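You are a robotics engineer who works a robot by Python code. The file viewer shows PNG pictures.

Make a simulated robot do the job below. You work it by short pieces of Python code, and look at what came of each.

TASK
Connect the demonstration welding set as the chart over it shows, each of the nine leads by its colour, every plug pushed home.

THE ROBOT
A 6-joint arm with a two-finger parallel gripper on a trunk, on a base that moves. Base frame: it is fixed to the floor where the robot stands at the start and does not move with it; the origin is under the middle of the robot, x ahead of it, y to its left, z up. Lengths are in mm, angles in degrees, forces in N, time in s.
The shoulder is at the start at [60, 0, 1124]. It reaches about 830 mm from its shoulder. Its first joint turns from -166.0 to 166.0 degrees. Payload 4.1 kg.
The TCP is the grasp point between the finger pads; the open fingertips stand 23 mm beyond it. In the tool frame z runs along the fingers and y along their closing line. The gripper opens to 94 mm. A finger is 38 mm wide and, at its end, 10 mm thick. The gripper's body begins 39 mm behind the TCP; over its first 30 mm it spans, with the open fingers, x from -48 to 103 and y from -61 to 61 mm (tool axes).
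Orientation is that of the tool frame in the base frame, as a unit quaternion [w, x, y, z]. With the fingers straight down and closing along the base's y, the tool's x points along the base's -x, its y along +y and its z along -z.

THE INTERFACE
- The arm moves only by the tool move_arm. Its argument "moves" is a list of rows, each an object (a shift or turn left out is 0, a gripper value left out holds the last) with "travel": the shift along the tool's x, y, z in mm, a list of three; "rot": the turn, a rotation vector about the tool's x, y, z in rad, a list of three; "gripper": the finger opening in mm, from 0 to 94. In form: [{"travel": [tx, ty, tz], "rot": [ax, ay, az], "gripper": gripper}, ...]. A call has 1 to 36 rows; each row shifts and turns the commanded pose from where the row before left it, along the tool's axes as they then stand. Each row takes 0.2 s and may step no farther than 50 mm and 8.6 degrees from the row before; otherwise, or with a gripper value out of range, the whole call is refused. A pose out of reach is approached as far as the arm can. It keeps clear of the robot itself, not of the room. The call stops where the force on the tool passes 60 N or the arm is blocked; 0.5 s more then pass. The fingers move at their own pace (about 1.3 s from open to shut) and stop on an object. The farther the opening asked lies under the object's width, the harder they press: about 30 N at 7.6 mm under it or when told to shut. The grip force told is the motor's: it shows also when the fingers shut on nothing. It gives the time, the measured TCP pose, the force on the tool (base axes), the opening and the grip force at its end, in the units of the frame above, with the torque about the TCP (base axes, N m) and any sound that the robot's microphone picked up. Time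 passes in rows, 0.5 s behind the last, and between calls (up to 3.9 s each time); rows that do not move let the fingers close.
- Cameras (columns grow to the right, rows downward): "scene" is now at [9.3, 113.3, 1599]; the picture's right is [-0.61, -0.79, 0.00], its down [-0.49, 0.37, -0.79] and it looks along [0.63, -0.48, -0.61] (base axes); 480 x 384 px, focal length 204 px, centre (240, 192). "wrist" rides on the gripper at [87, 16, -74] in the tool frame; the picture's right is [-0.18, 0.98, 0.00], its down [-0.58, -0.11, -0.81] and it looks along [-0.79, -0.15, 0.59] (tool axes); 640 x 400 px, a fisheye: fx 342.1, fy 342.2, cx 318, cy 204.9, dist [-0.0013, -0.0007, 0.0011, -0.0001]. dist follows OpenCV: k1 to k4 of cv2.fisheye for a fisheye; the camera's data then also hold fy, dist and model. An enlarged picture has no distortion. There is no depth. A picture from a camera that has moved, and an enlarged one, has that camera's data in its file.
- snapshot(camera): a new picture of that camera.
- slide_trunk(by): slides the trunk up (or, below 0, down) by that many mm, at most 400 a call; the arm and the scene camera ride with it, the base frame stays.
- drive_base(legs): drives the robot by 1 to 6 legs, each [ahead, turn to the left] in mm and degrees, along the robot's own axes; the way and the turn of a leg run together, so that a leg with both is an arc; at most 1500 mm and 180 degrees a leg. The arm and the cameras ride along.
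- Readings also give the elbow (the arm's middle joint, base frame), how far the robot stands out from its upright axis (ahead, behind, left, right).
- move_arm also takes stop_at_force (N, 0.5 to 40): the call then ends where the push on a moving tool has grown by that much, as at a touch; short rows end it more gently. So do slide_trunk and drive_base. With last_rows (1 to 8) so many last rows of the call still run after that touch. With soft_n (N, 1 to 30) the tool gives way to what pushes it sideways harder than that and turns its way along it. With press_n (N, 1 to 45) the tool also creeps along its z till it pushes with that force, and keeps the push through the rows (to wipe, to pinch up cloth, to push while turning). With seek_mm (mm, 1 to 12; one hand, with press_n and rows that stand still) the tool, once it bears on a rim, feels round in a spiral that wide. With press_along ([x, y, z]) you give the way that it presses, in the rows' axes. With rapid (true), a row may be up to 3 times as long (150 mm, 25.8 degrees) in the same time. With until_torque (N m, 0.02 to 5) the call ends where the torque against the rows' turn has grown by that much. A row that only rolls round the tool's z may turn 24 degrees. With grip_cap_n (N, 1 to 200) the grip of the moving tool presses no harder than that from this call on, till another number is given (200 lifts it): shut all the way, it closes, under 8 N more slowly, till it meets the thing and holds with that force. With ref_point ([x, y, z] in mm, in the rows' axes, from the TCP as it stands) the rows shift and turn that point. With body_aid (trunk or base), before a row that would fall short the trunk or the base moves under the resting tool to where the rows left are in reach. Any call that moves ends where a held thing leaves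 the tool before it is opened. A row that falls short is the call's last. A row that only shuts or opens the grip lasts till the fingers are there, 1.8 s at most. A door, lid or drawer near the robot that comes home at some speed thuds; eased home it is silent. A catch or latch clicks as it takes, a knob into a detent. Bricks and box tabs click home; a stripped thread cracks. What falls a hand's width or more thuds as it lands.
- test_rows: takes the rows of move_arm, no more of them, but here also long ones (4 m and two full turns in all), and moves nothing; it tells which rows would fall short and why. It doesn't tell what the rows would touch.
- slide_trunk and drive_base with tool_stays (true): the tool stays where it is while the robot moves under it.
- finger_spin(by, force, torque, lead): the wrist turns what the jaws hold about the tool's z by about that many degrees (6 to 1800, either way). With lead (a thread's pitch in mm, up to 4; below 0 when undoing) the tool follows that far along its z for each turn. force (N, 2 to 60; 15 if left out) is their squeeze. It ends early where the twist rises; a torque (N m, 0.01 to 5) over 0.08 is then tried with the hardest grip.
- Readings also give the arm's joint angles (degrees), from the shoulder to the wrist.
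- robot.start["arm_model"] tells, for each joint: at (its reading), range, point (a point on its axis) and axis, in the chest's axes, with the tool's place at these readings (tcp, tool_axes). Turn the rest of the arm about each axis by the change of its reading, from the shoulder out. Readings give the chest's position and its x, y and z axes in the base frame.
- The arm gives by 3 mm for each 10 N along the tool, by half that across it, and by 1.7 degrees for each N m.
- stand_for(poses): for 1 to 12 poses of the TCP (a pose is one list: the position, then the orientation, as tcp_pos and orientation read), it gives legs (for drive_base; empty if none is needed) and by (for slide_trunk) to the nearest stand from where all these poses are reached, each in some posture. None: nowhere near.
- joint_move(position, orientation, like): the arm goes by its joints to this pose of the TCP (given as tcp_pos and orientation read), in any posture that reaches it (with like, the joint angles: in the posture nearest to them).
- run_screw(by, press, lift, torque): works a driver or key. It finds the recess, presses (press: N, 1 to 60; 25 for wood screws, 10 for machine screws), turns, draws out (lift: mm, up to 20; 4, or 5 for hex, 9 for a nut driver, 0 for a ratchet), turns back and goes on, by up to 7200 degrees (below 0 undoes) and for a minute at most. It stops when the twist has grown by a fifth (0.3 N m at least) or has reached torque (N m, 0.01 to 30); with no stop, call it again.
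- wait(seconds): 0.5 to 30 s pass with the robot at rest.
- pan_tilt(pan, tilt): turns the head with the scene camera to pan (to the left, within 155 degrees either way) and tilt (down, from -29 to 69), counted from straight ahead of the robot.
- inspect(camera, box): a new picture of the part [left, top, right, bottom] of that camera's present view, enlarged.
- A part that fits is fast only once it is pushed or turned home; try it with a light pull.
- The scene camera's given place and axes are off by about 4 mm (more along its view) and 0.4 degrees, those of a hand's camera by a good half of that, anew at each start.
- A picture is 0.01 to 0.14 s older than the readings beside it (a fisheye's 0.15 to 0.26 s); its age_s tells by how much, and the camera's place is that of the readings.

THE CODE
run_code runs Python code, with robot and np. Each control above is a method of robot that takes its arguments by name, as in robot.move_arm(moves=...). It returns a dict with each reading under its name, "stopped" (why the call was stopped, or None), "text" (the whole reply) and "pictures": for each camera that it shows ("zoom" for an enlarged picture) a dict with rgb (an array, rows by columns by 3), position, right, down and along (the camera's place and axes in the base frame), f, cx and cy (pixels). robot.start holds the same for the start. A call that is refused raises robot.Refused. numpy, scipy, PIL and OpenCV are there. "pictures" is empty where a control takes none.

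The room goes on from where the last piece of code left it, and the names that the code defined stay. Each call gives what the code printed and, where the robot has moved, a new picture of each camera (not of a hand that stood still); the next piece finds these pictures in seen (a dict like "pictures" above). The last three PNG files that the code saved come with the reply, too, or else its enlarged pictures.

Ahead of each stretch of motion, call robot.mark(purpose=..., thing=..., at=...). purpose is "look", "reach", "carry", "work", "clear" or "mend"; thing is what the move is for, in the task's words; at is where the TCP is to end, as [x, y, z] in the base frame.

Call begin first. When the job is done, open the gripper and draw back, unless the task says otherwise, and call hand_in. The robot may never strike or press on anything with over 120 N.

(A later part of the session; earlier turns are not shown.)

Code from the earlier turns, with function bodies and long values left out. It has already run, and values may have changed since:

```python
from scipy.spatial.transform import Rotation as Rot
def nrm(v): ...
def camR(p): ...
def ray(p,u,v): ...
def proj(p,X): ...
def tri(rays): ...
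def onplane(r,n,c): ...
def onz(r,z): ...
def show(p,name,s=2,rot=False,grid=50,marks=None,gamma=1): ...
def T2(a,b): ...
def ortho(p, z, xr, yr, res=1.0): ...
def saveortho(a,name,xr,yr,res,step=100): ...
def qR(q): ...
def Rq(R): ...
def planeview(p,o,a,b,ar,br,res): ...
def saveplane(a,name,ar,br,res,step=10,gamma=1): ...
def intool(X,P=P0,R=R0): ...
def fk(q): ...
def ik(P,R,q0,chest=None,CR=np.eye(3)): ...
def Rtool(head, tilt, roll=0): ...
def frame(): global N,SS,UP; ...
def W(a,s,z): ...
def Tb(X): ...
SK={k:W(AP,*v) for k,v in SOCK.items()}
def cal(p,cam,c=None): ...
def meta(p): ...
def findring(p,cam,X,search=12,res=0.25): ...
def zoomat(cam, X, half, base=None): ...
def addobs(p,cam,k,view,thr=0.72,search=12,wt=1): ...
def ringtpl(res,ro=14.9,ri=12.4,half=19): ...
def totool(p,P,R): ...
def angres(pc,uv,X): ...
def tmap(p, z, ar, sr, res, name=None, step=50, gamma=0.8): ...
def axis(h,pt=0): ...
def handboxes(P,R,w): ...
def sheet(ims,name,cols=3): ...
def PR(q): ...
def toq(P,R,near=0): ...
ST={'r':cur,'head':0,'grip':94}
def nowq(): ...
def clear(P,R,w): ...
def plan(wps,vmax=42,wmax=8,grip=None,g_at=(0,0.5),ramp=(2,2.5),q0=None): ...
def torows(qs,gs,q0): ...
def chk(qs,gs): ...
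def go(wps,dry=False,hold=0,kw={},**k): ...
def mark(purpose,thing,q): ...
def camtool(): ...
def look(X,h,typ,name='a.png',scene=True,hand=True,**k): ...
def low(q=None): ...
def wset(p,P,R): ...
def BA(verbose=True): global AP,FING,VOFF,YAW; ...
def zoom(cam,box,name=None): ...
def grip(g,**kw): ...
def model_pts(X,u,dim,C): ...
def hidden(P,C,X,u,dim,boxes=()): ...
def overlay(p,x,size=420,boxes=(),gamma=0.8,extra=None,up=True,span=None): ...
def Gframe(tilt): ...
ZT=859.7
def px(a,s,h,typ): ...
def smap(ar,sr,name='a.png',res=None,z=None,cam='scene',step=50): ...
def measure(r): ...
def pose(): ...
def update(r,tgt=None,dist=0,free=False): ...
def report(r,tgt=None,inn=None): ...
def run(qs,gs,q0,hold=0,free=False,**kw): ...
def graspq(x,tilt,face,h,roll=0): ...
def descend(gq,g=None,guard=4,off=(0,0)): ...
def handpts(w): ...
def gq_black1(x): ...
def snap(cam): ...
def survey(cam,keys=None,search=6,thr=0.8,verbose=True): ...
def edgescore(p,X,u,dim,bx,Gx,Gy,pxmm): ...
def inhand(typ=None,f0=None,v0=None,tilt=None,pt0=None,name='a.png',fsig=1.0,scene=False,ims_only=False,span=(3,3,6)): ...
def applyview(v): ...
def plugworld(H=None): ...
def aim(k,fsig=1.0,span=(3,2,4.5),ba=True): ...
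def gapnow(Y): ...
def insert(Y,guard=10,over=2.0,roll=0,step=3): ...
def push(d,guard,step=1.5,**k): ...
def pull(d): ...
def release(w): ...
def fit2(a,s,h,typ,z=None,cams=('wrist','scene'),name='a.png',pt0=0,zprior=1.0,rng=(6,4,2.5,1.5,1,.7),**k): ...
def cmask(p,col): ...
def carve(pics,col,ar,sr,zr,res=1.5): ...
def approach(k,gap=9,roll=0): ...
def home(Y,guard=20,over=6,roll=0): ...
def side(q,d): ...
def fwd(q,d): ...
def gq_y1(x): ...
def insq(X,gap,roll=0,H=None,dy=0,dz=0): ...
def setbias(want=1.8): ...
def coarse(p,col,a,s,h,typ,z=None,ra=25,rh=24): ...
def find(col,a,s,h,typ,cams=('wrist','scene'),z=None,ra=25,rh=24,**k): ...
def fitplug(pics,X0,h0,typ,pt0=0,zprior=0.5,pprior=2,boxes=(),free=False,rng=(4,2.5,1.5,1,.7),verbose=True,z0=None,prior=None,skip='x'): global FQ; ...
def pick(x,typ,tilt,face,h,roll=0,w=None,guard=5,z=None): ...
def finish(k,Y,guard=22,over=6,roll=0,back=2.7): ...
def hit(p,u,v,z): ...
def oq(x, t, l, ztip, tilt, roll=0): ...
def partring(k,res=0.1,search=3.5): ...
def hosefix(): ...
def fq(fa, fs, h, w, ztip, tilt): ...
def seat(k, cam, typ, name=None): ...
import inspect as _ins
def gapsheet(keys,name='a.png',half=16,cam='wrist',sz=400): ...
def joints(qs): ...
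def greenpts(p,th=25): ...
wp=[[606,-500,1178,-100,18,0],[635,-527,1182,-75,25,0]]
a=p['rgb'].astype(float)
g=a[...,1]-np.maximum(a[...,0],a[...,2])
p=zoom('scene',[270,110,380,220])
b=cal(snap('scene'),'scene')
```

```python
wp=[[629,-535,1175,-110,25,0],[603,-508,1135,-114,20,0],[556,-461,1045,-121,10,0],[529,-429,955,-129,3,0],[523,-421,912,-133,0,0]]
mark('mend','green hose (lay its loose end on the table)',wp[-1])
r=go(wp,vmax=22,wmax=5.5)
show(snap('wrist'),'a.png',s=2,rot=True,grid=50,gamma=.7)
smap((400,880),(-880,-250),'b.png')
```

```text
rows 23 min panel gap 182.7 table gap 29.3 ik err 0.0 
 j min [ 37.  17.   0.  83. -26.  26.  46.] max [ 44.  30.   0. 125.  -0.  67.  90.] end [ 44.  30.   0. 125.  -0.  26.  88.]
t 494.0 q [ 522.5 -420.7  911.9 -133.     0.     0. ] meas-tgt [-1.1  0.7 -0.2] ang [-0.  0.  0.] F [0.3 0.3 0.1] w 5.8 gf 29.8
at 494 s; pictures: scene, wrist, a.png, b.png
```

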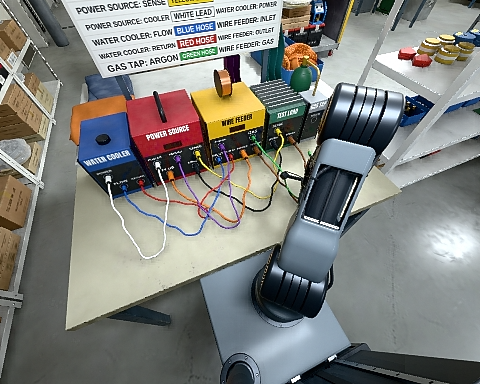

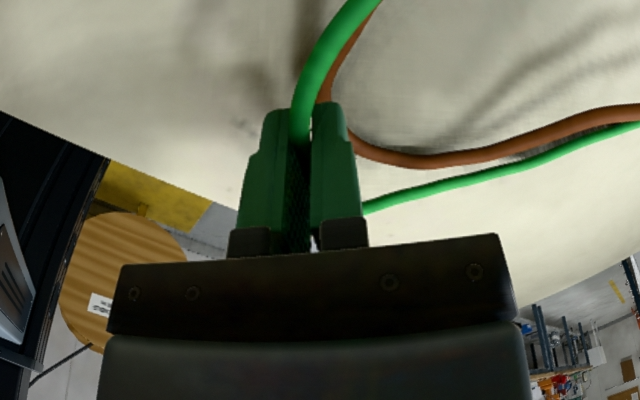

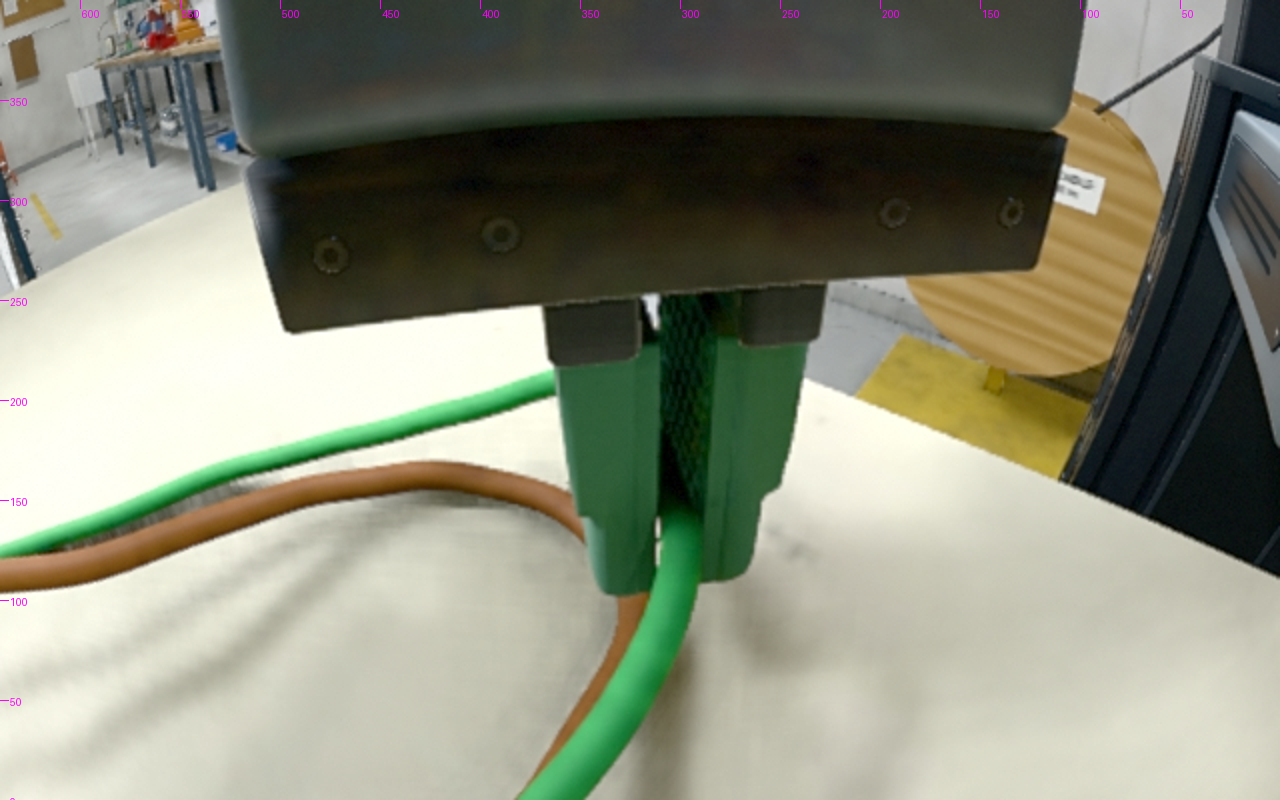

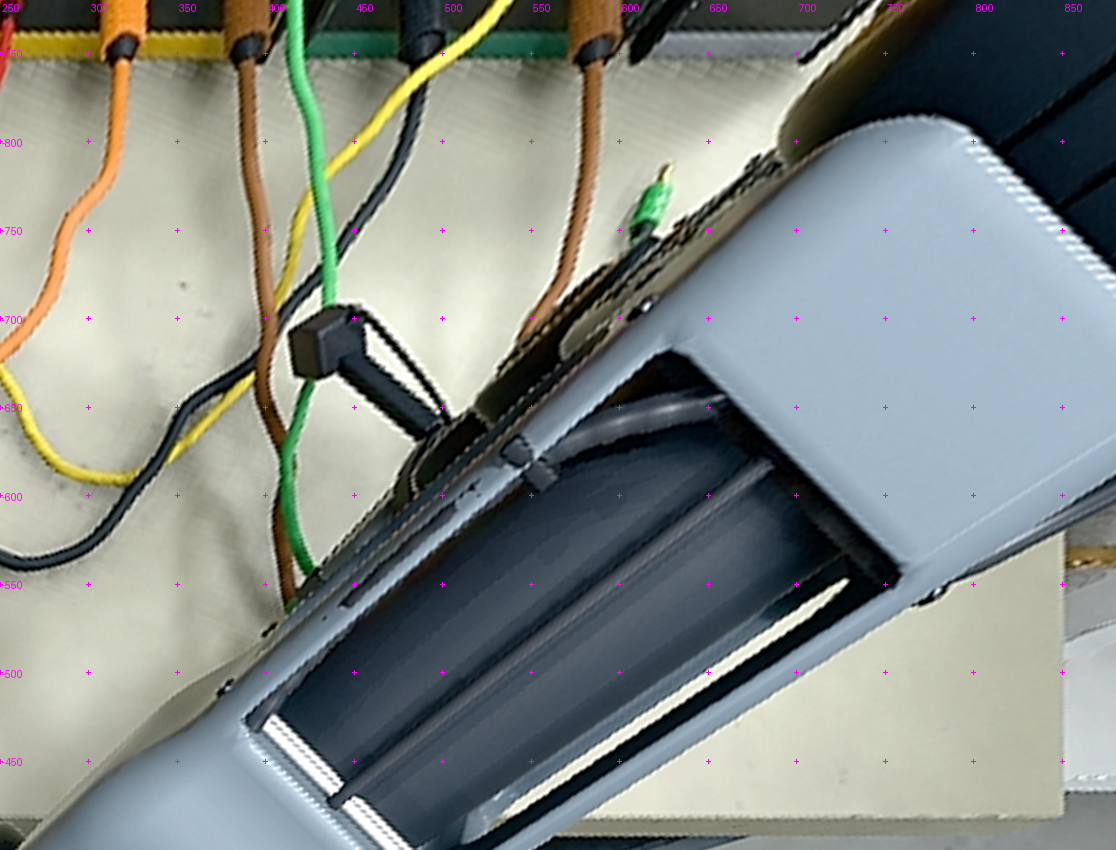

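```python
q0=nowq()
mark('clear','green hose',q0+[0,0,60,0,0,0])
r=grip(24)
xe=px(773,-624,-20,'hose');gq=graspq(xe,10.4,37.4,8.0)
mark('reach','green hose, second plug',gq)
r=go([q0+[3,-3,50,6,0,0],[610,-505,985,-75,7,0],gq+[-45,16,75,-6,0,0]],vmax=36)
show(snap('wrist'),'a.png',s=2,rot=True,grid=50,gamma=.7)
```

```text
t 495.0 q [ 522.5 -420.7  911.9 -133.     0.     0. ]  F [-0.4 -0.1 -0.5] w 24.0 gf 0.4 
    mean force: [-0.49, 0.07, -0.1]
rows 17 min panel gap 117.4 table gap 39.4 ik err 0.0 
 j min [ 43.  22.   0.  69.  -6.  27. -23.] max [ 46.  53.   0. 125.   5.  48.  88.] end [ 46.  53.   0.  69.   5.  48. -23.]
t 498.9 q [ 692.9 -595.5  959.7  -25.9   10.4   -0.1] meas-tgt [ 0.  -0.6  0.2] ang [ 0.1 -0.  -0.1] F [-0.8  0.2  0.8] w 24.2 gf 0.1
at 499 s; pictures: scene, wrist, a.png
```

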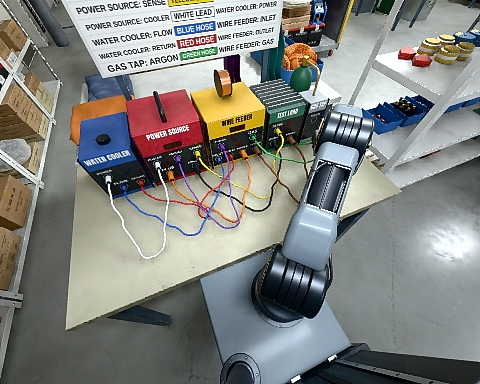

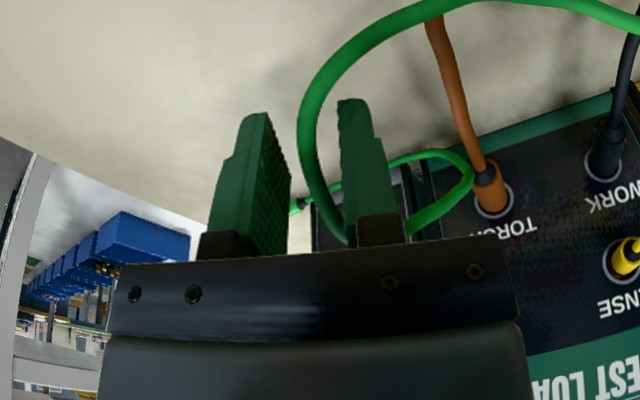

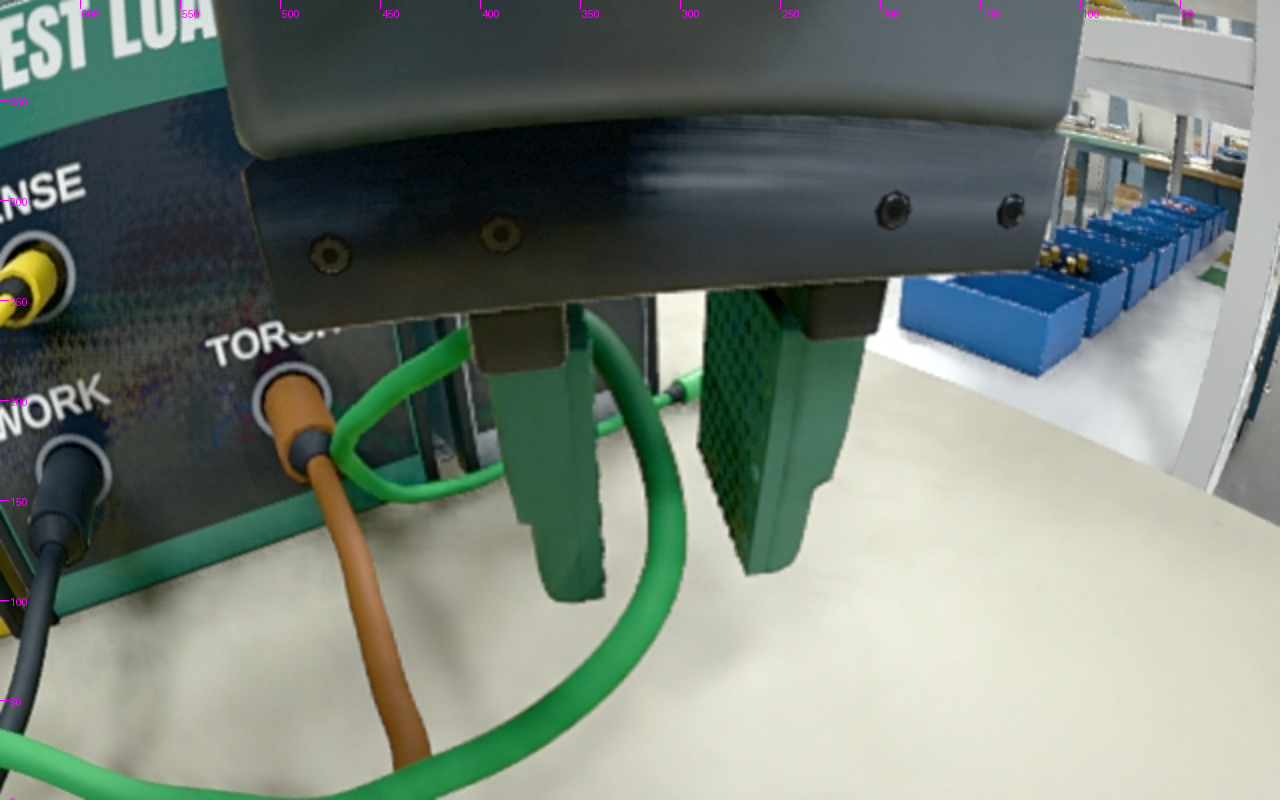

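```python
p=zoom('scene',[240,90,370,220]);show(p,'a.png',s=2.3,grid=0,gamma=.75)
p=cal(zoom('wrist',[270,120,520,270]),'wrist');show(p,'b.png',s=1.6,grid=0,rot=True,gamma=.7)
w=cal(snap('wrist'),'wrist')
for uv in [(294,209),(305,203),(340,186),(395,163),(430,153),(455,158)]: print(uv,[np.round(hit(w,*uv,z),0).tolist() for z in (866,880)])
```

```text
(294, 209) [[853.0, -737.0, 866.0], [831.0, -718.0, 880.0]]
(305, 203) [[850.0, -720.0, 866.0], [827.0, -702.0, 880.0]]
(340, 186) [[843.0, -674.0, 866.0], [821.0, -661.0, 880.0]]
(395, 163) [[839.0, -618.0, 866.0], [818.0, -610.0, 880.0]]
(430, 153) [[843.0, -591.0, 866.0], [821.0, -585.0, 880.0]]
(455, 158) [[863.0, -577.0, 866.0], [839.0, -573.0, 880.0]]
at 499 s; pictures: a.png, b.png
```

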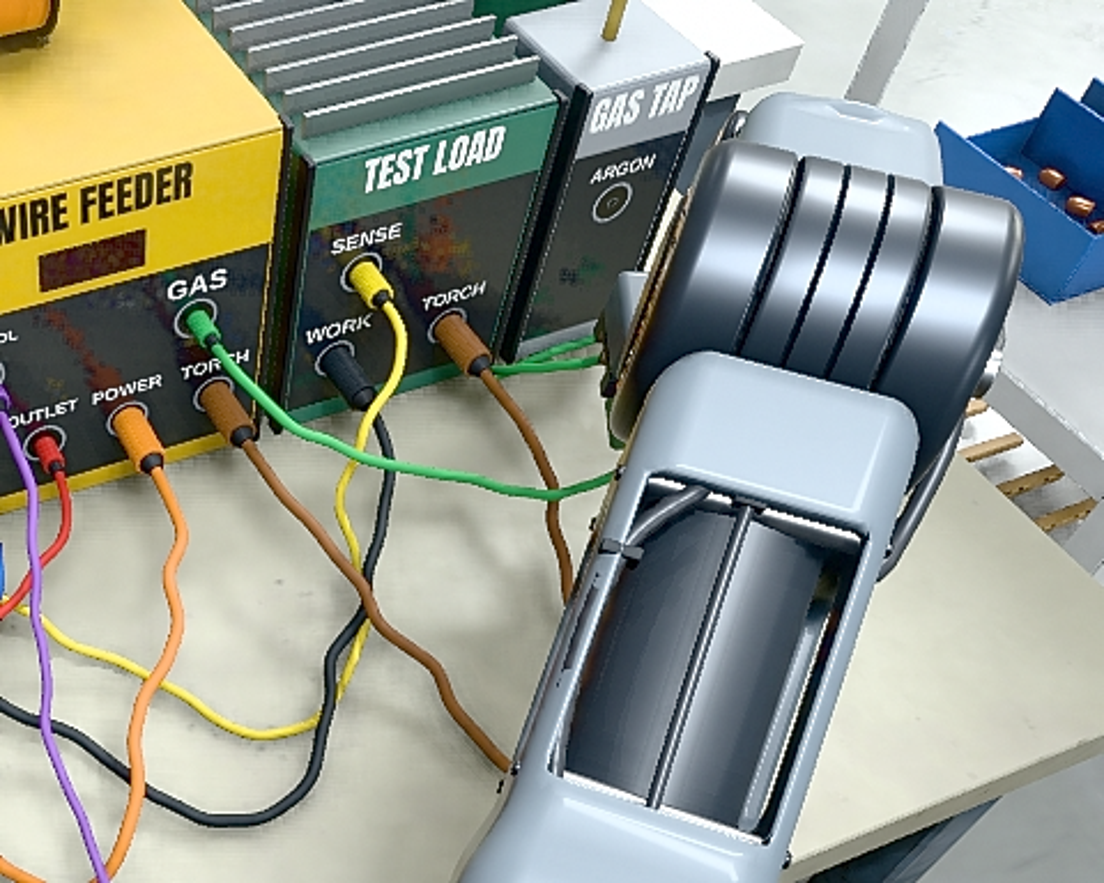

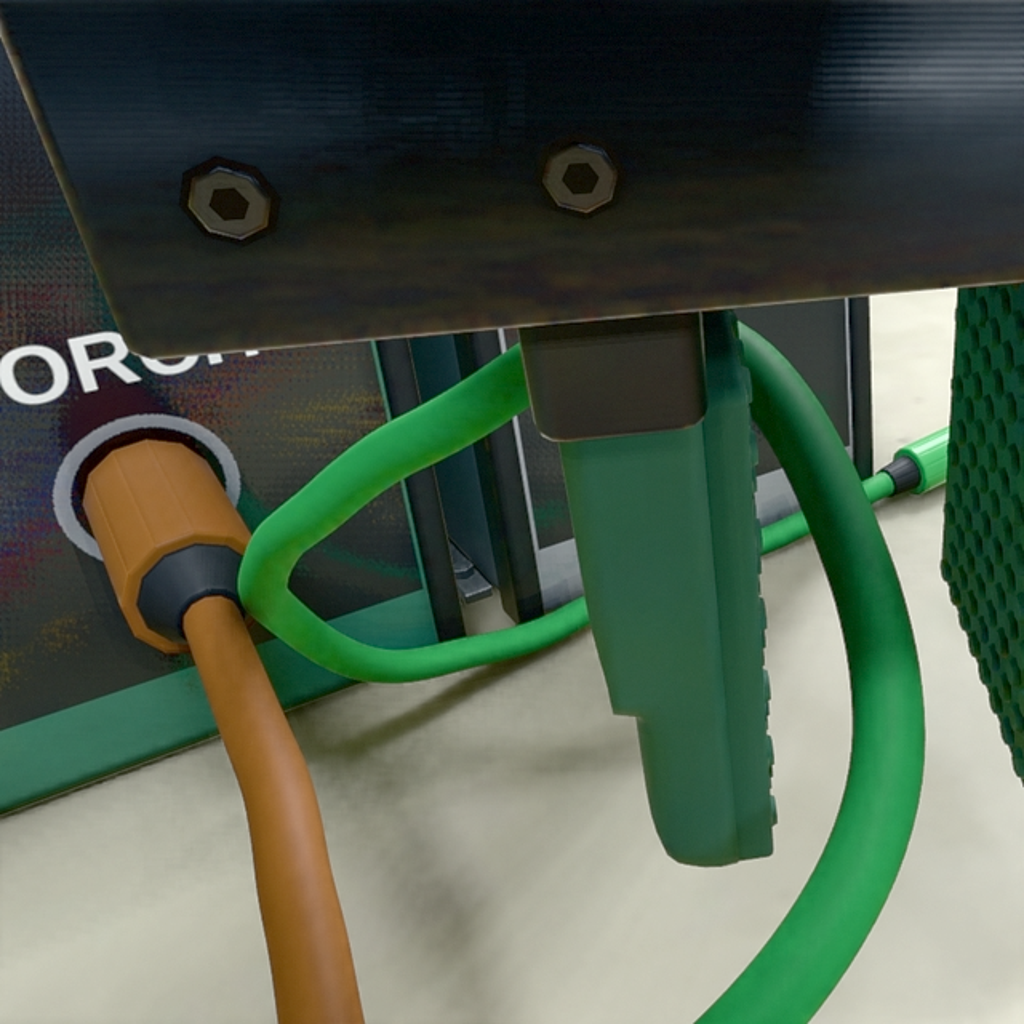

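```python
mark('mend','green hose (draw its loose plug back within reach)',[522,-424,905])
r=grip(0)
show(snap('wrist'),'a.png',s=2,rot=True,grid=50,gamma=.7)
```

```text
t 499.8 q [ 692.9 -595.5  959.7  -25.9   10.4   -0.1]  F [-0.4  0.7 -0.7] w 5.9 gf 29.8 
    mean force: [-0.43, 0.18, -0.05]
at 500 s; pictures: scene, wrist, a.png
```

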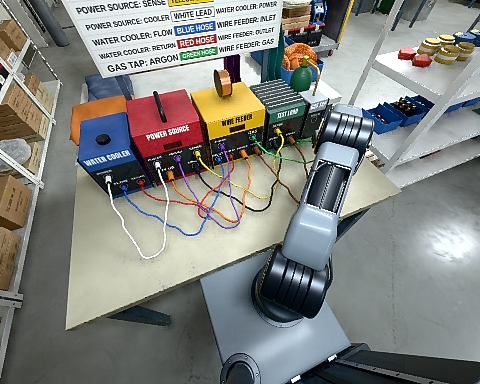

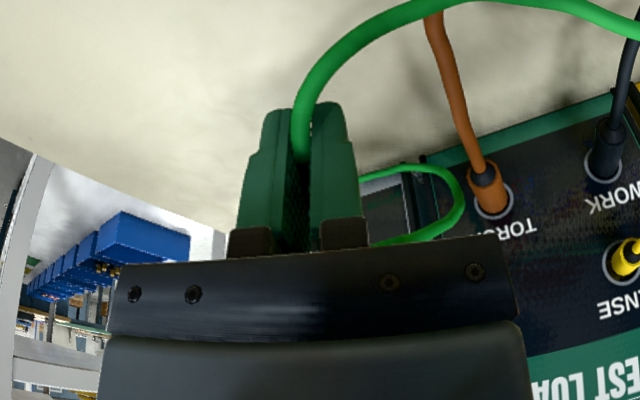

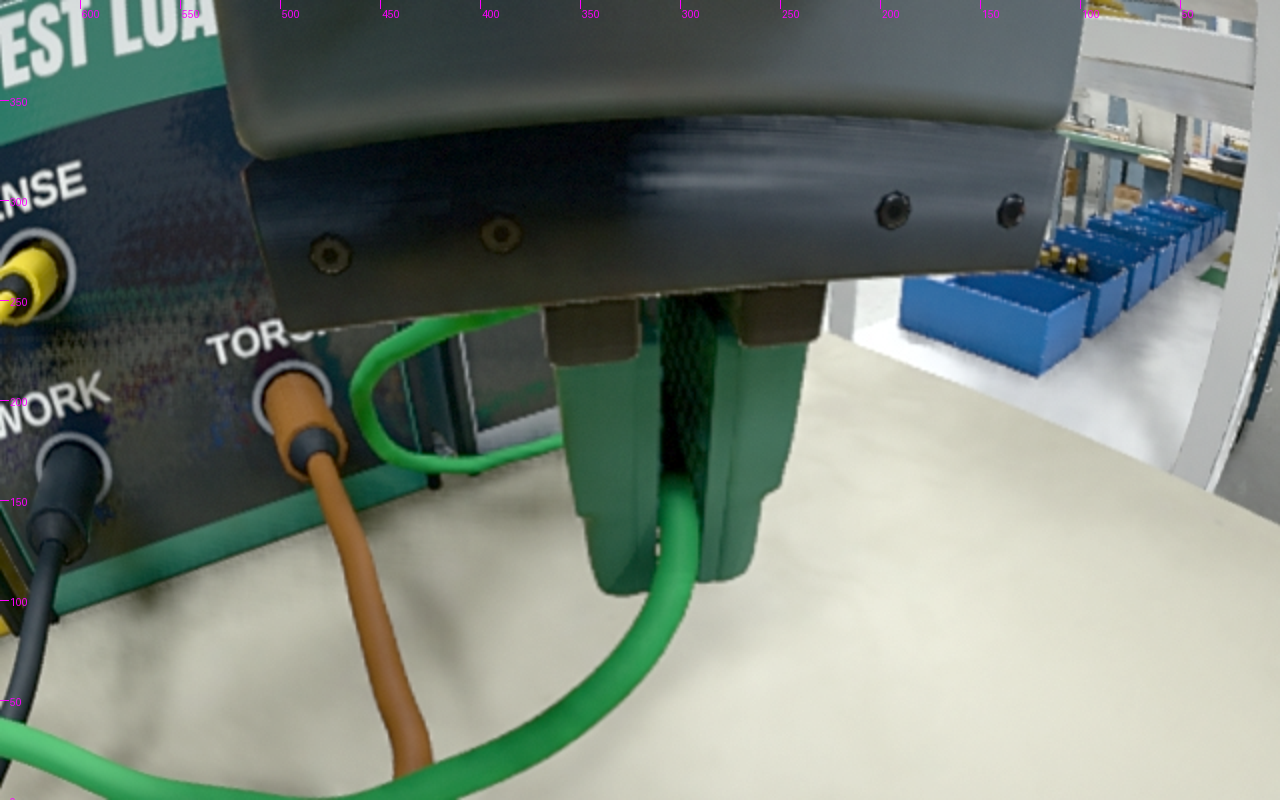

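```python
wp=[[640,-540,950,-68,2,0],[572,-478,930,-108,-9,0],[526,-432,908,-130,-14,0]]
r=go(wp,vmax=24,wmax=7.5)
show(snap('wrist'),'a.png',s=2,rot=True,grid=50,gamma=.7)
smap((400,880),(-880,-250),'b.png')
```

```text
rows 17 min panel gap 119.4 table gap 21.4 ik err 0.0 
 j min [ 44.  33.   0.  70.  -1.  32. -20.] max [ 52.  53.   0. 121.  27.  48.  55.] end [ 52.  33.   0. 121.  27.  32.  55.]
t 503.7 q [ 526.  -432.2  908.1 -130.   -13.9    0.1] meas-tgt [-0.  -0.4  0.3] ang [0.  0.1 0.1] F [-1.1  0.2 -0.6] w 5.9 gf 29.9
at 504 s; pictures: scene, wrist, a.png, b.png
```

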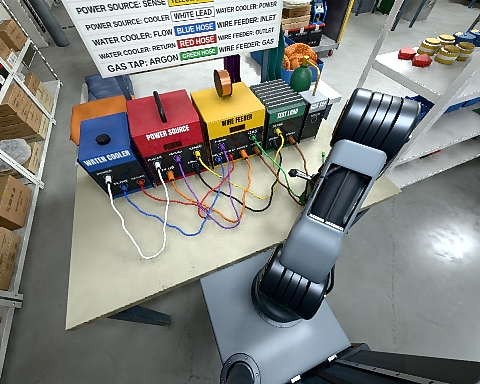

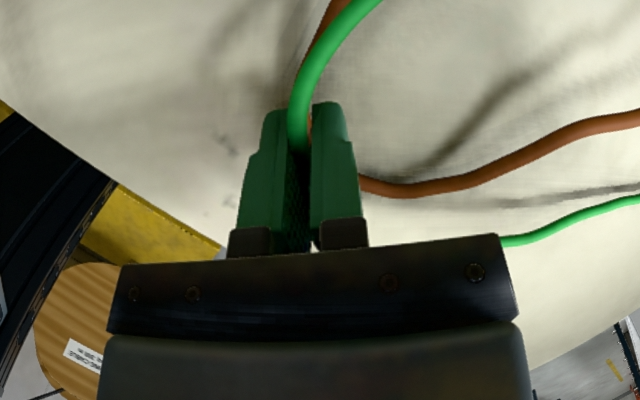

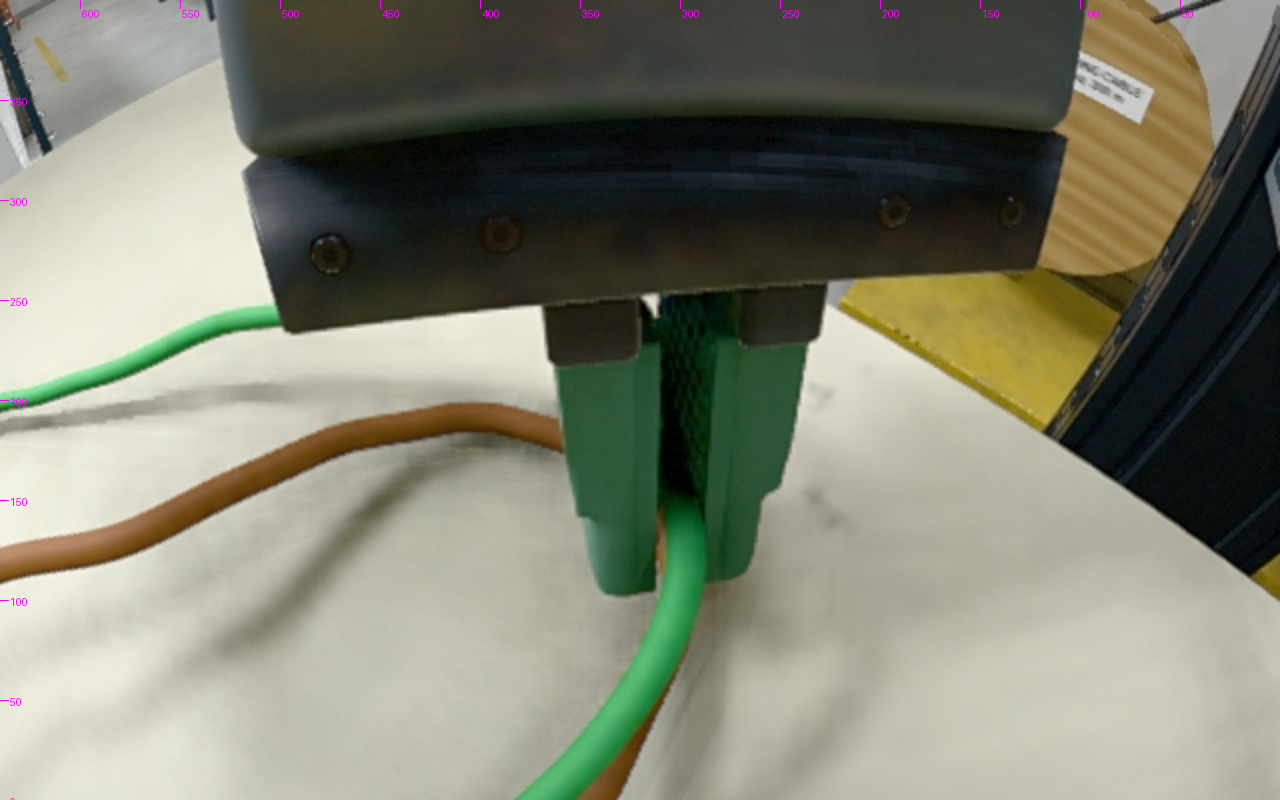

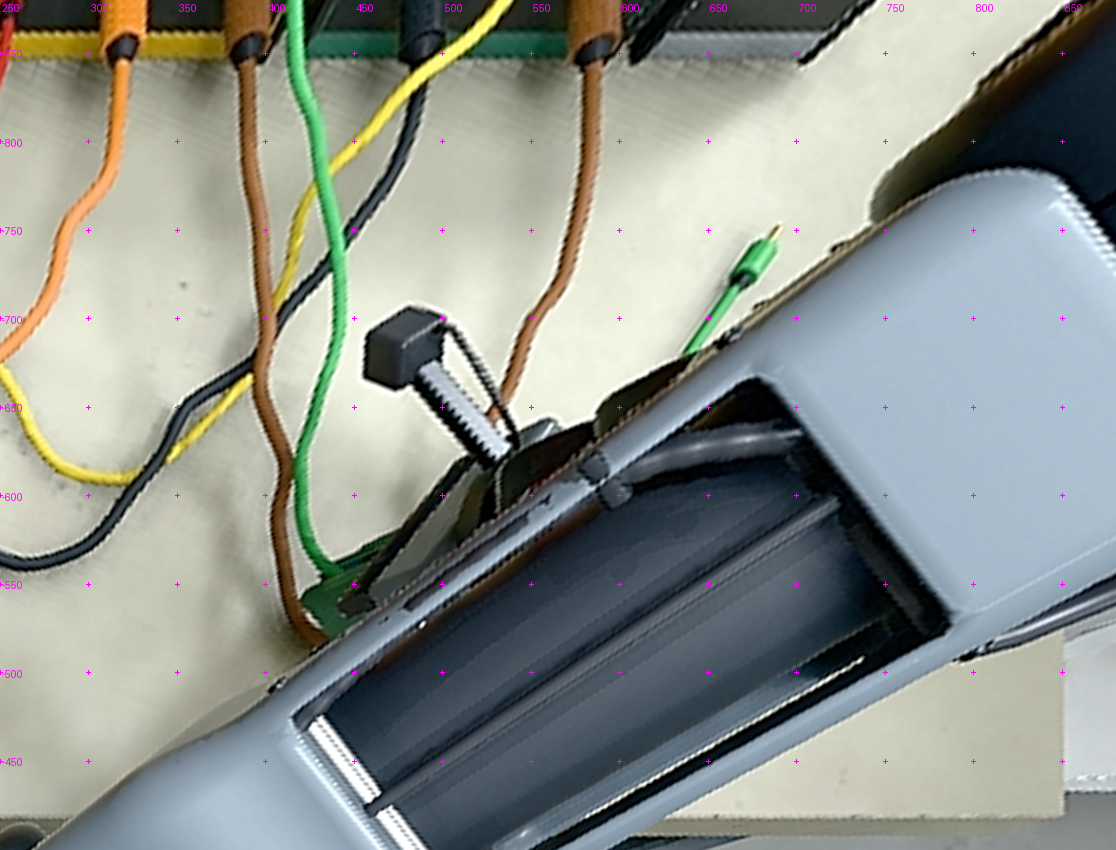

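```python
mark('clear','green hose',nowq()+[0,0,70,0,0,0])
r=grip(60)
show(snap('wrist'),'a.png',s=2,rot=True,grid=50,gamma=.7)
smap((400,880),(-880,-250),'b.png')
```

```text
t 504.8 q [ 526.  -432.2  908.1 -130.   -13.9    0.1]  F [ 0.3 -0.3  0.5] w 60.3 gf 0.0 
    mean force: [-0.51, -0.13, 0.06]
at 505 s; pictures: scene, wrist, a.png, b.png
```

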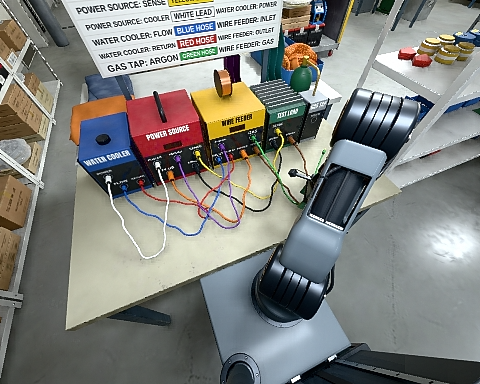

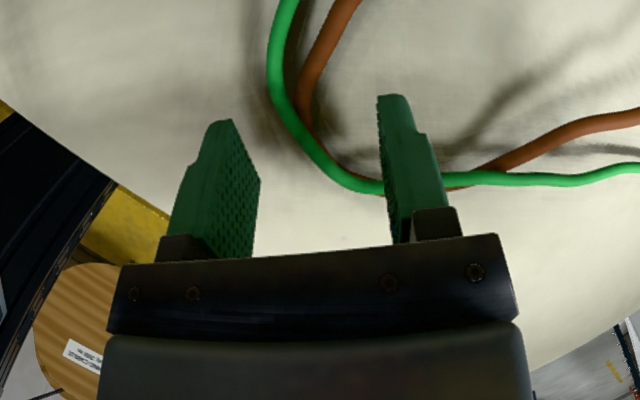

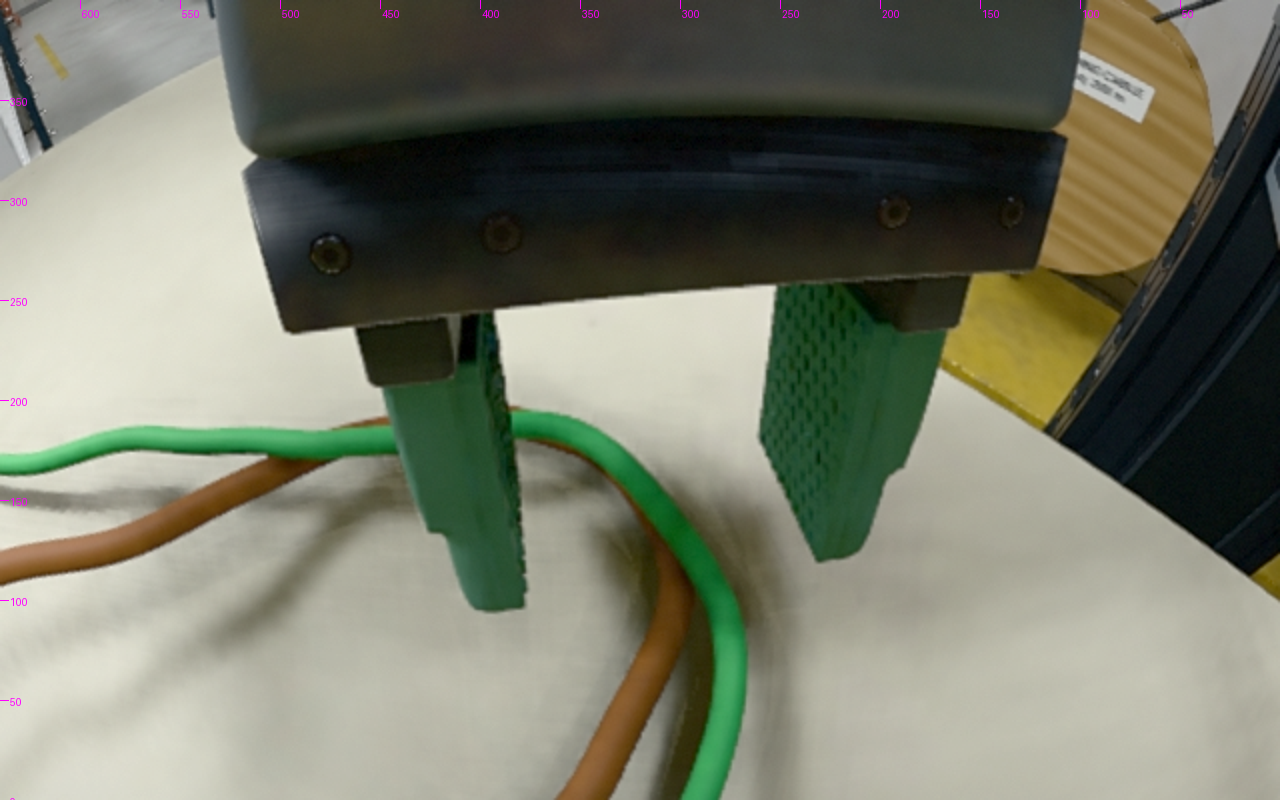

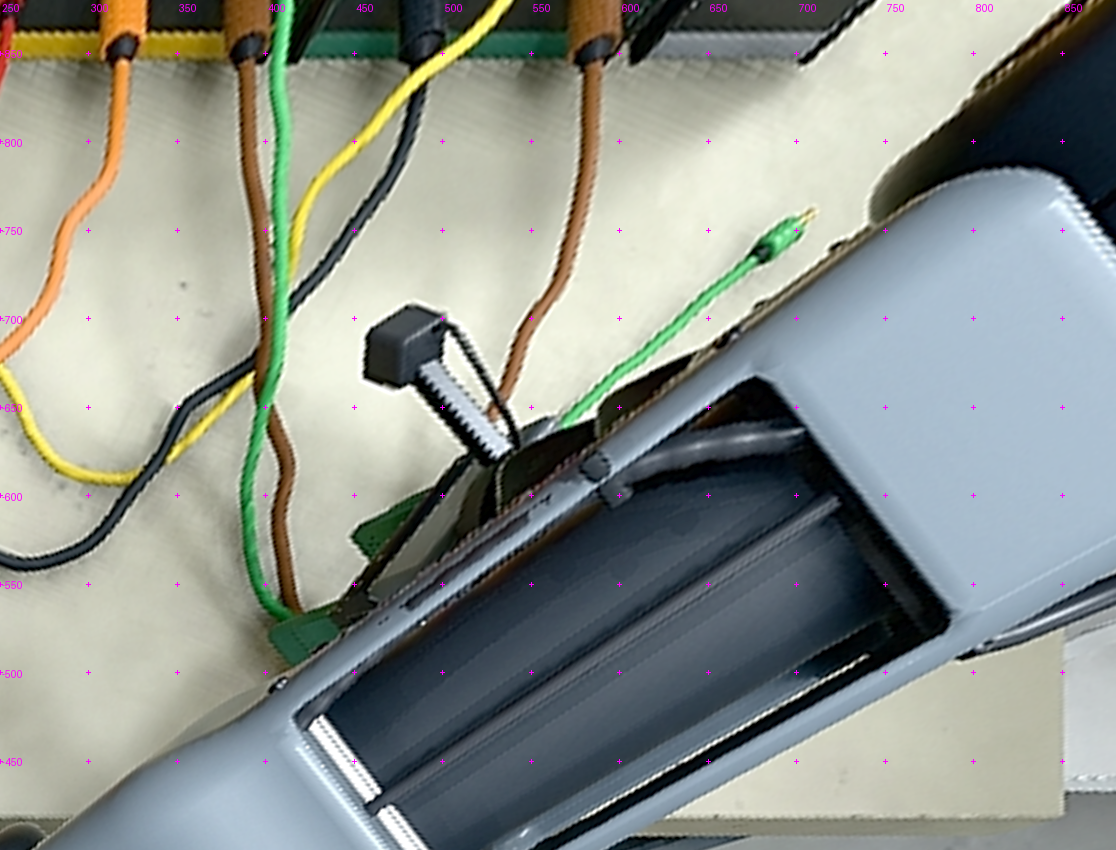

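```python
x=find('green',752,-701,-52,'hose',cams=('scene',),name='c.png')
xg=x.copy();xg[2]=ZT+7*.98
gq=graspq(xg,10.4,37.4,8.0);print(gq.round(1))
q0=nowq()
wp=[q0+[0,0,55,2,4,0],[610,-530,1000,-90,3,0],gq+[-18,20,55,0,0,0]]
qs,gs,_=plan(wp+[gq]);print(joints(qs)[-3:].round());print(robot.test_rows(moves=torows(qs,gs,q0))['text'][:500])
H=dict(typ='hose',tilt=10.4,f=38.2,v=-19.7,pt=1.9,y=0)
for roll in (-20,-25,-30,-35,-40,-45):
    t=insq(SK['g_argon'],-5,roll,H=H);qs,gs,_=plan([[700,-620,1020,-20,12,roll*.7],t]);print(roll,t.round(1),joints(qs)[-1].round(),np.round(clear(*PR(insq(SK['g_argon'],0,roll,H=H)),12.4),1))
```

```text
coarse 734.5 -676.5 -52 face [ 732.88 -675.7   866.55] head(table) -49.1 pitch -0.5  n 33 med 0.04
[ 708.4 -647.4  884.6  -49.1   10.4    0. ]
[[47. 65.  0. 54. -0. 51.  2.  0.]
 [47. 70.  0. 48. -0. 51.  2.  0.]
 [47. 72.  0. 45. -0. 52.  2.  0.]]
every row is in reach
-20 [ 817.6 -655.6 1004.3   -0.    12.   -20. ] [ 40.  80.   0.  13.  -8.  62. -40.  16.] [  2.  114.2]
-25 [ 817.6 -654.2 1003.7   -0.    12.   -25. ] [ 39.  80.   0.  13. -13.  61. -38.   8.] [  2.  113.2]
-30 [ 817.6 -652.8 1003.     0.    12.   -30. ] [ 38.  81.   0.  13. -18.  59. -36.   1.] [  2.  112.3]
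-35 [ 817.6 -651.4 1002.2    0.    12.   -35. ] [ 37.  73.   0.  30. -26.  48. -28.   0.] [  2.  111.5]
-40 [ 817.6 -650.2 1001.2    0.    12.   -40. ] [ 36.  69.   0.  38. -35.  43. -20.   0.] [  2.  110.8]
-45 [ 817.6 -649.  1000.1   -0.    12.   -45. ] [ 35.  68.   0.  43. -45.  39. -12.   0.] [  2.  110.3]
at 505 s; pictures: scene, wrist, c.png
```

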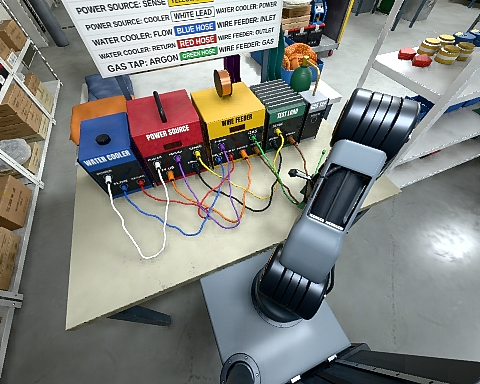

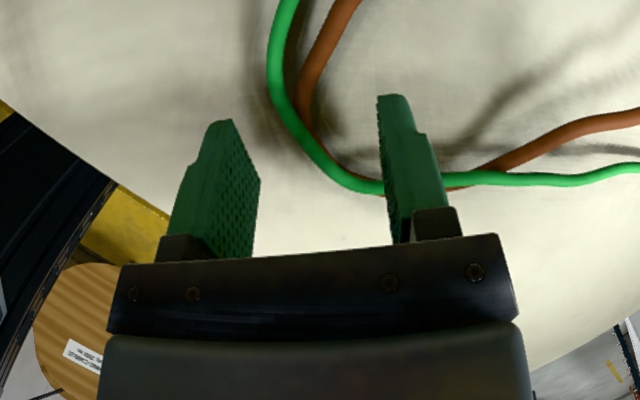

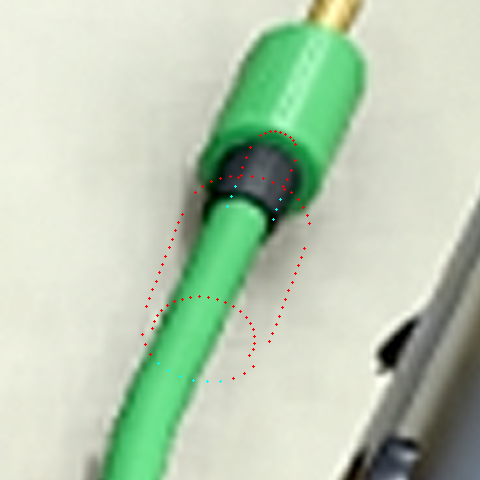

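```python
x=fit2(752,-701,-53,'hose',cams=('scene',),name='c.png',rng=(4,2.5,1.5,1,.7),zprior=.5)
xg=x.copy();xg[2]=ZT+7*.98
gq=graspq(xg,10.4,37.4,8.0);print(gq.round(1))
wp=[q0+[0,0,55,2,4,0],[610,-530,1000,-90,3,0],gq+[-10,12,48,0,0,0]]
qs,gs,_=plan(wp+[gq]);print(joints(qs)[-3:].round());print(robot.test_rows(moves=torows(qs,gs,q0))['text'][:500])
```

```text
face [ 751.23 -697.31  866.56] head(table) -50.9 pitch 0.7  n 82 med 0.02
[ 727.7 -668.3  884.6  -50.9   10.4    0. ]
[[47. 76.  0. 33. -1. 61.  4.  0.]
 [47. 86.  0. 16. -1. 67.  4.  0.]
 [47. 89.  0. 13. -1. 67.  4.  2.]]
would fall short: row 15 (row 15: the arm is stretched; short by 8.0 mm and 0.0 degrees; the last pose is in reach with the trunk moved by -50.0 mm; with body_aid the robot looks for a place from which the rows are in reach)
at 505 s; pictures: scene, wrist, c.png
```

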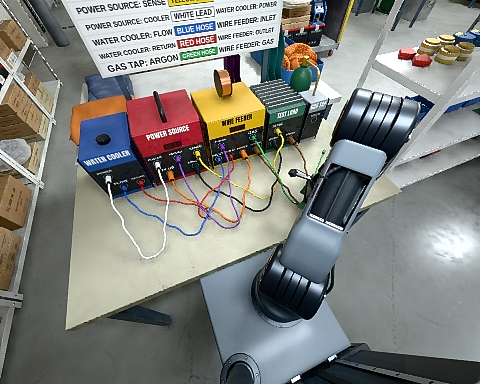

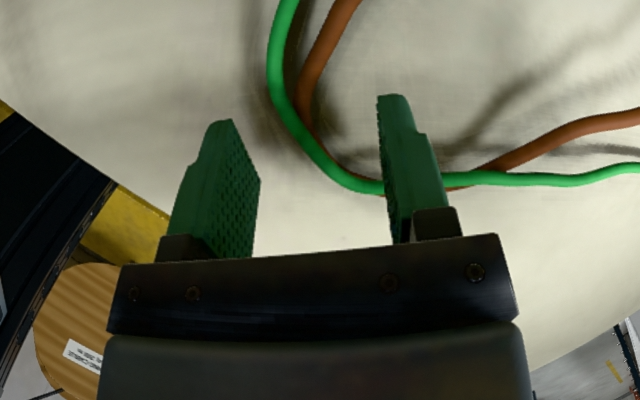

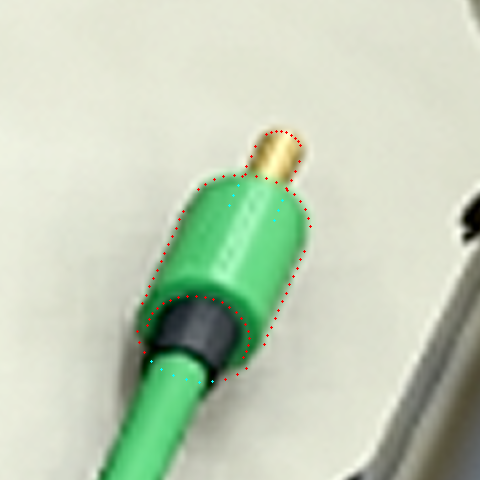

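```python
r=ST['r'];C0=np.array(r['chest position']);A0=np.array(r['chest axes']).T
def elbow(q,dz=0,da=0,j0=None):
    j=np.array(j0 if j0 is not None else [47,70,0,48,0,51,2],float)
    j,e=ik(*PR(q),j,C0+UP*dz+N*da,A0);return j.round(),round(e,1)
for tilt,face in ((10.4,37.4),(11.2,37.8)):
    g=graspq(xg,tilt,face,8.0)
    for dz,da in ((0,0),(-50,0),(-80,0),(-110,0),(0,20),(-50,20)): print(tilt,dz,da,elbow(g,dz,da))
for roll in (-30,-35,-40,-45):
    t=insq(SK['g_argon'],-5,roll,H=H)
    for dz,da in ((0,0),(-50,0),(-80,0),(0,20)): print(roll,dz,da,elbow(t,dz,da,[36,69,0,38,-35,43,-20]))
print(robot.stand_for(poses=[list(PR(gq)[0])+list(np.roll(Rot.from_matrix(PR(gq)[1]).as_quat(),1))])['text'])
```

```text
10.4 0 0 (array([47., 89.,  0., 13., -1., 67.,  4.]), np.float64(1.6))
10.4 -50 0 (array([47., 81.,  0., 19., -1., 69.,  4.]), np.float64(0.0))
10.4 -80 0 (array([47., 79.,  0., 19., -1., 72.,  4.]), np.float64(0.0))
10.4 -110 0 (array([47., 79.,  0., 13., -1., 77.,  4.]), np.float64(0.3))
10.4 0 20 (array([48., 78.,  0., 34., -1., 57.,  3.]), np.float64(0.0))
10.4 -50 20 (array([48., 72.,  0., 37., -1., 61.,  3.]), np.float64(0.0))
11.2 0 0 (array([47., 86.,  0., 18., -1., 64.,  4.]), np.float64(0.0))
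11.2 -50 0 (array([47., 78.,  0., 25., -1., 65.,  4.]), np.float64(0.0))
11.2 -80 0 (array([47., 76.,  0., 25., -1., 68.,  4.]), np.float64(0.0))
11.2 -110 0 (array([47., 74.,  0., 23., -1., 72.,  4.]), np.float64(0.0))
11.2 0 20 (array([48., 77.,  0., 37., -1., 55.,  3.]), np.float64(0.0))
11.2 -50 20 (array([48., 71.,  0., 39., -1., 59.,  3.]), np.float64(0.0))
-30 0 0 (array([ 38.,  81.,   0.,  13., -18.,  59., -36.]), np.float64(1.1))
-30 -50 0 (array([ 38.,  77.,   0.,  13., -17.,  62., -37.]), np.float64(4.3))
-30 -80 0 (array([ 38.,  74.,   0.,  13., -17.,  64., -38.]), np.float64(7.5))
-30 0 20 (array([ 39.,  68.,   0.,  37., -20.,  48., -32.]), np.float64(0.0))
-35 0 0 (array([ 37.,  73.,   0.,  30., -26.,  48., -28.]), np.float64(0.0))
-35 -50 0 (array([ 37.,  71.,   0.,  25., -24.,  54., -32.]), np.float64(0.0))
-35 -80 0 (array([ 37.,  74.,   0.,  14., -22.,  62., -35.]), np.float64(0.0))
-35 0 20 (array([ 38.,  66.,   0.,  44., -28.,  42., -25.]), np.float64(0.0))
-40 0 0 (array([ 36.,  69.,   0.,  38., -35.,  43., -20.]), np.float64(0.0))
-40 -50 0 (array([ 36.,  66.,   0.,  35., -32.,  47., -25.]), np.float64(0.0))
-40 -80 0 (array([ 36.,  65.,   0.,  32., -30.,  51., -28.]), np.float64(0.0))
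-40 0 20 (array([ 37.,  64.,   0.,  49., -38.,  38., -17.]), np.float64(0.0))
-45 0 0 (array([ 35.,  68.,   0.,  43., -45.,  39., -12.]), np.float64(0.0))
-45 -50 0 (array([ 35.,  64.,   0.,  42., -41.,  43., -17.]), np.float64(0.0))
-45 -80 0 (array([ 35.,  62.,   0.,  40., -39.,  46., -20.]), np.float64(0.0))
-45 0 20 (array([ 36.,  63.,   0.,  53., -49.,  35.,  -7.]), np.float64(0.0))
legs: [[0.0, -90.0], [225.0, 0.0], [0.0, 90.0]]
by: 0.0
at 505 s; pictures: scene, wrist
```

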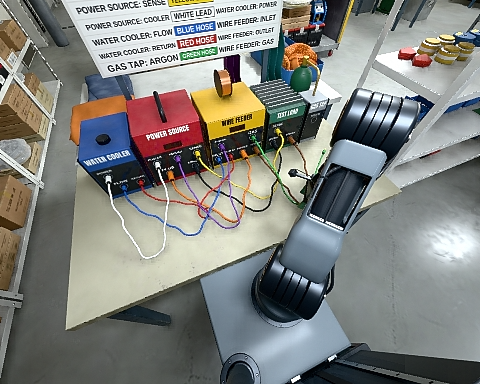

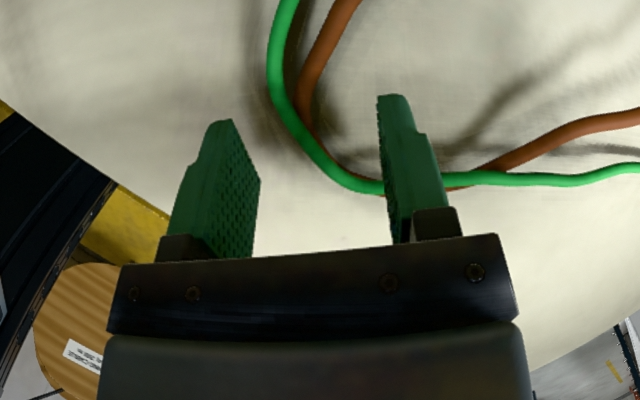

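```python
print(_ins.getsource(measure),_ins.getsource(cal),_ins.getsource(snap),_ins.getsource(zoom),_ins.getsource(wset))
p=cal(zoom('scene',[190,235,300,300]),'scene');show(p,'a.png',s=2,grid=50,gamma=.7)
p2=cal(zoom('wrist',[0,80,160,330]),'wrist');show(p2,'b.png',s=1.3,grid=50,gamma=.5)
```

```text
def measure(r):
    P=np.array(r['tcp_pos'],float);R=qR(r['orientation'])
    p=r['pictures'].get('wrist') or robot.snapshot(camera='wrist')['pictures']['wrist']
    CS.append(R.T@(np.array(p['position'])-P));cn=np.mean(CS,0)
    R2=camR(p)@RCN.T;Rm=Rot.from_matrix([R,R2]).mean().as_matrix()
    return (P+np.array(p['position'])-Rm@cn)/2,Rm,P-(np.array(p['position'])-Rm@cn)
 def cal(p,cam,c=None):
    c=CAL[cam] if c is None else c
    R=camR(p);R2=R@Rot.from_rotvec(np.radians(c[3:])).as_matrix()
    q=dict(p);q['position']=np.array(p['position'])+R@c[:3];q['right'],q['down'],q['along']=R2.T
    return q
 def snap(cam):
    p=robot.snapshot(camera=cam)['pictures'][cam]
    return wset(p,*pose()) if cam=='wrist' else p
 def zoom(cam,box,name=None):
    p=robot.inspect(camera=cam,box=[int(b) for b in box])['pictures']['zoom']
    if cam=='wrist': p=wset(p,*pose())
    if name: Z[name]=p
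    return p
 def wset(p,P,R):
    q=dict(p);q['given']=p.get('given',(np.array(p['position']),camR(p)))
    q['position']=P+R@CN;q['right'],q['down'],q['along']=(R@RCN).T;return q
at 505 s; pictures: a.png, b.png
```

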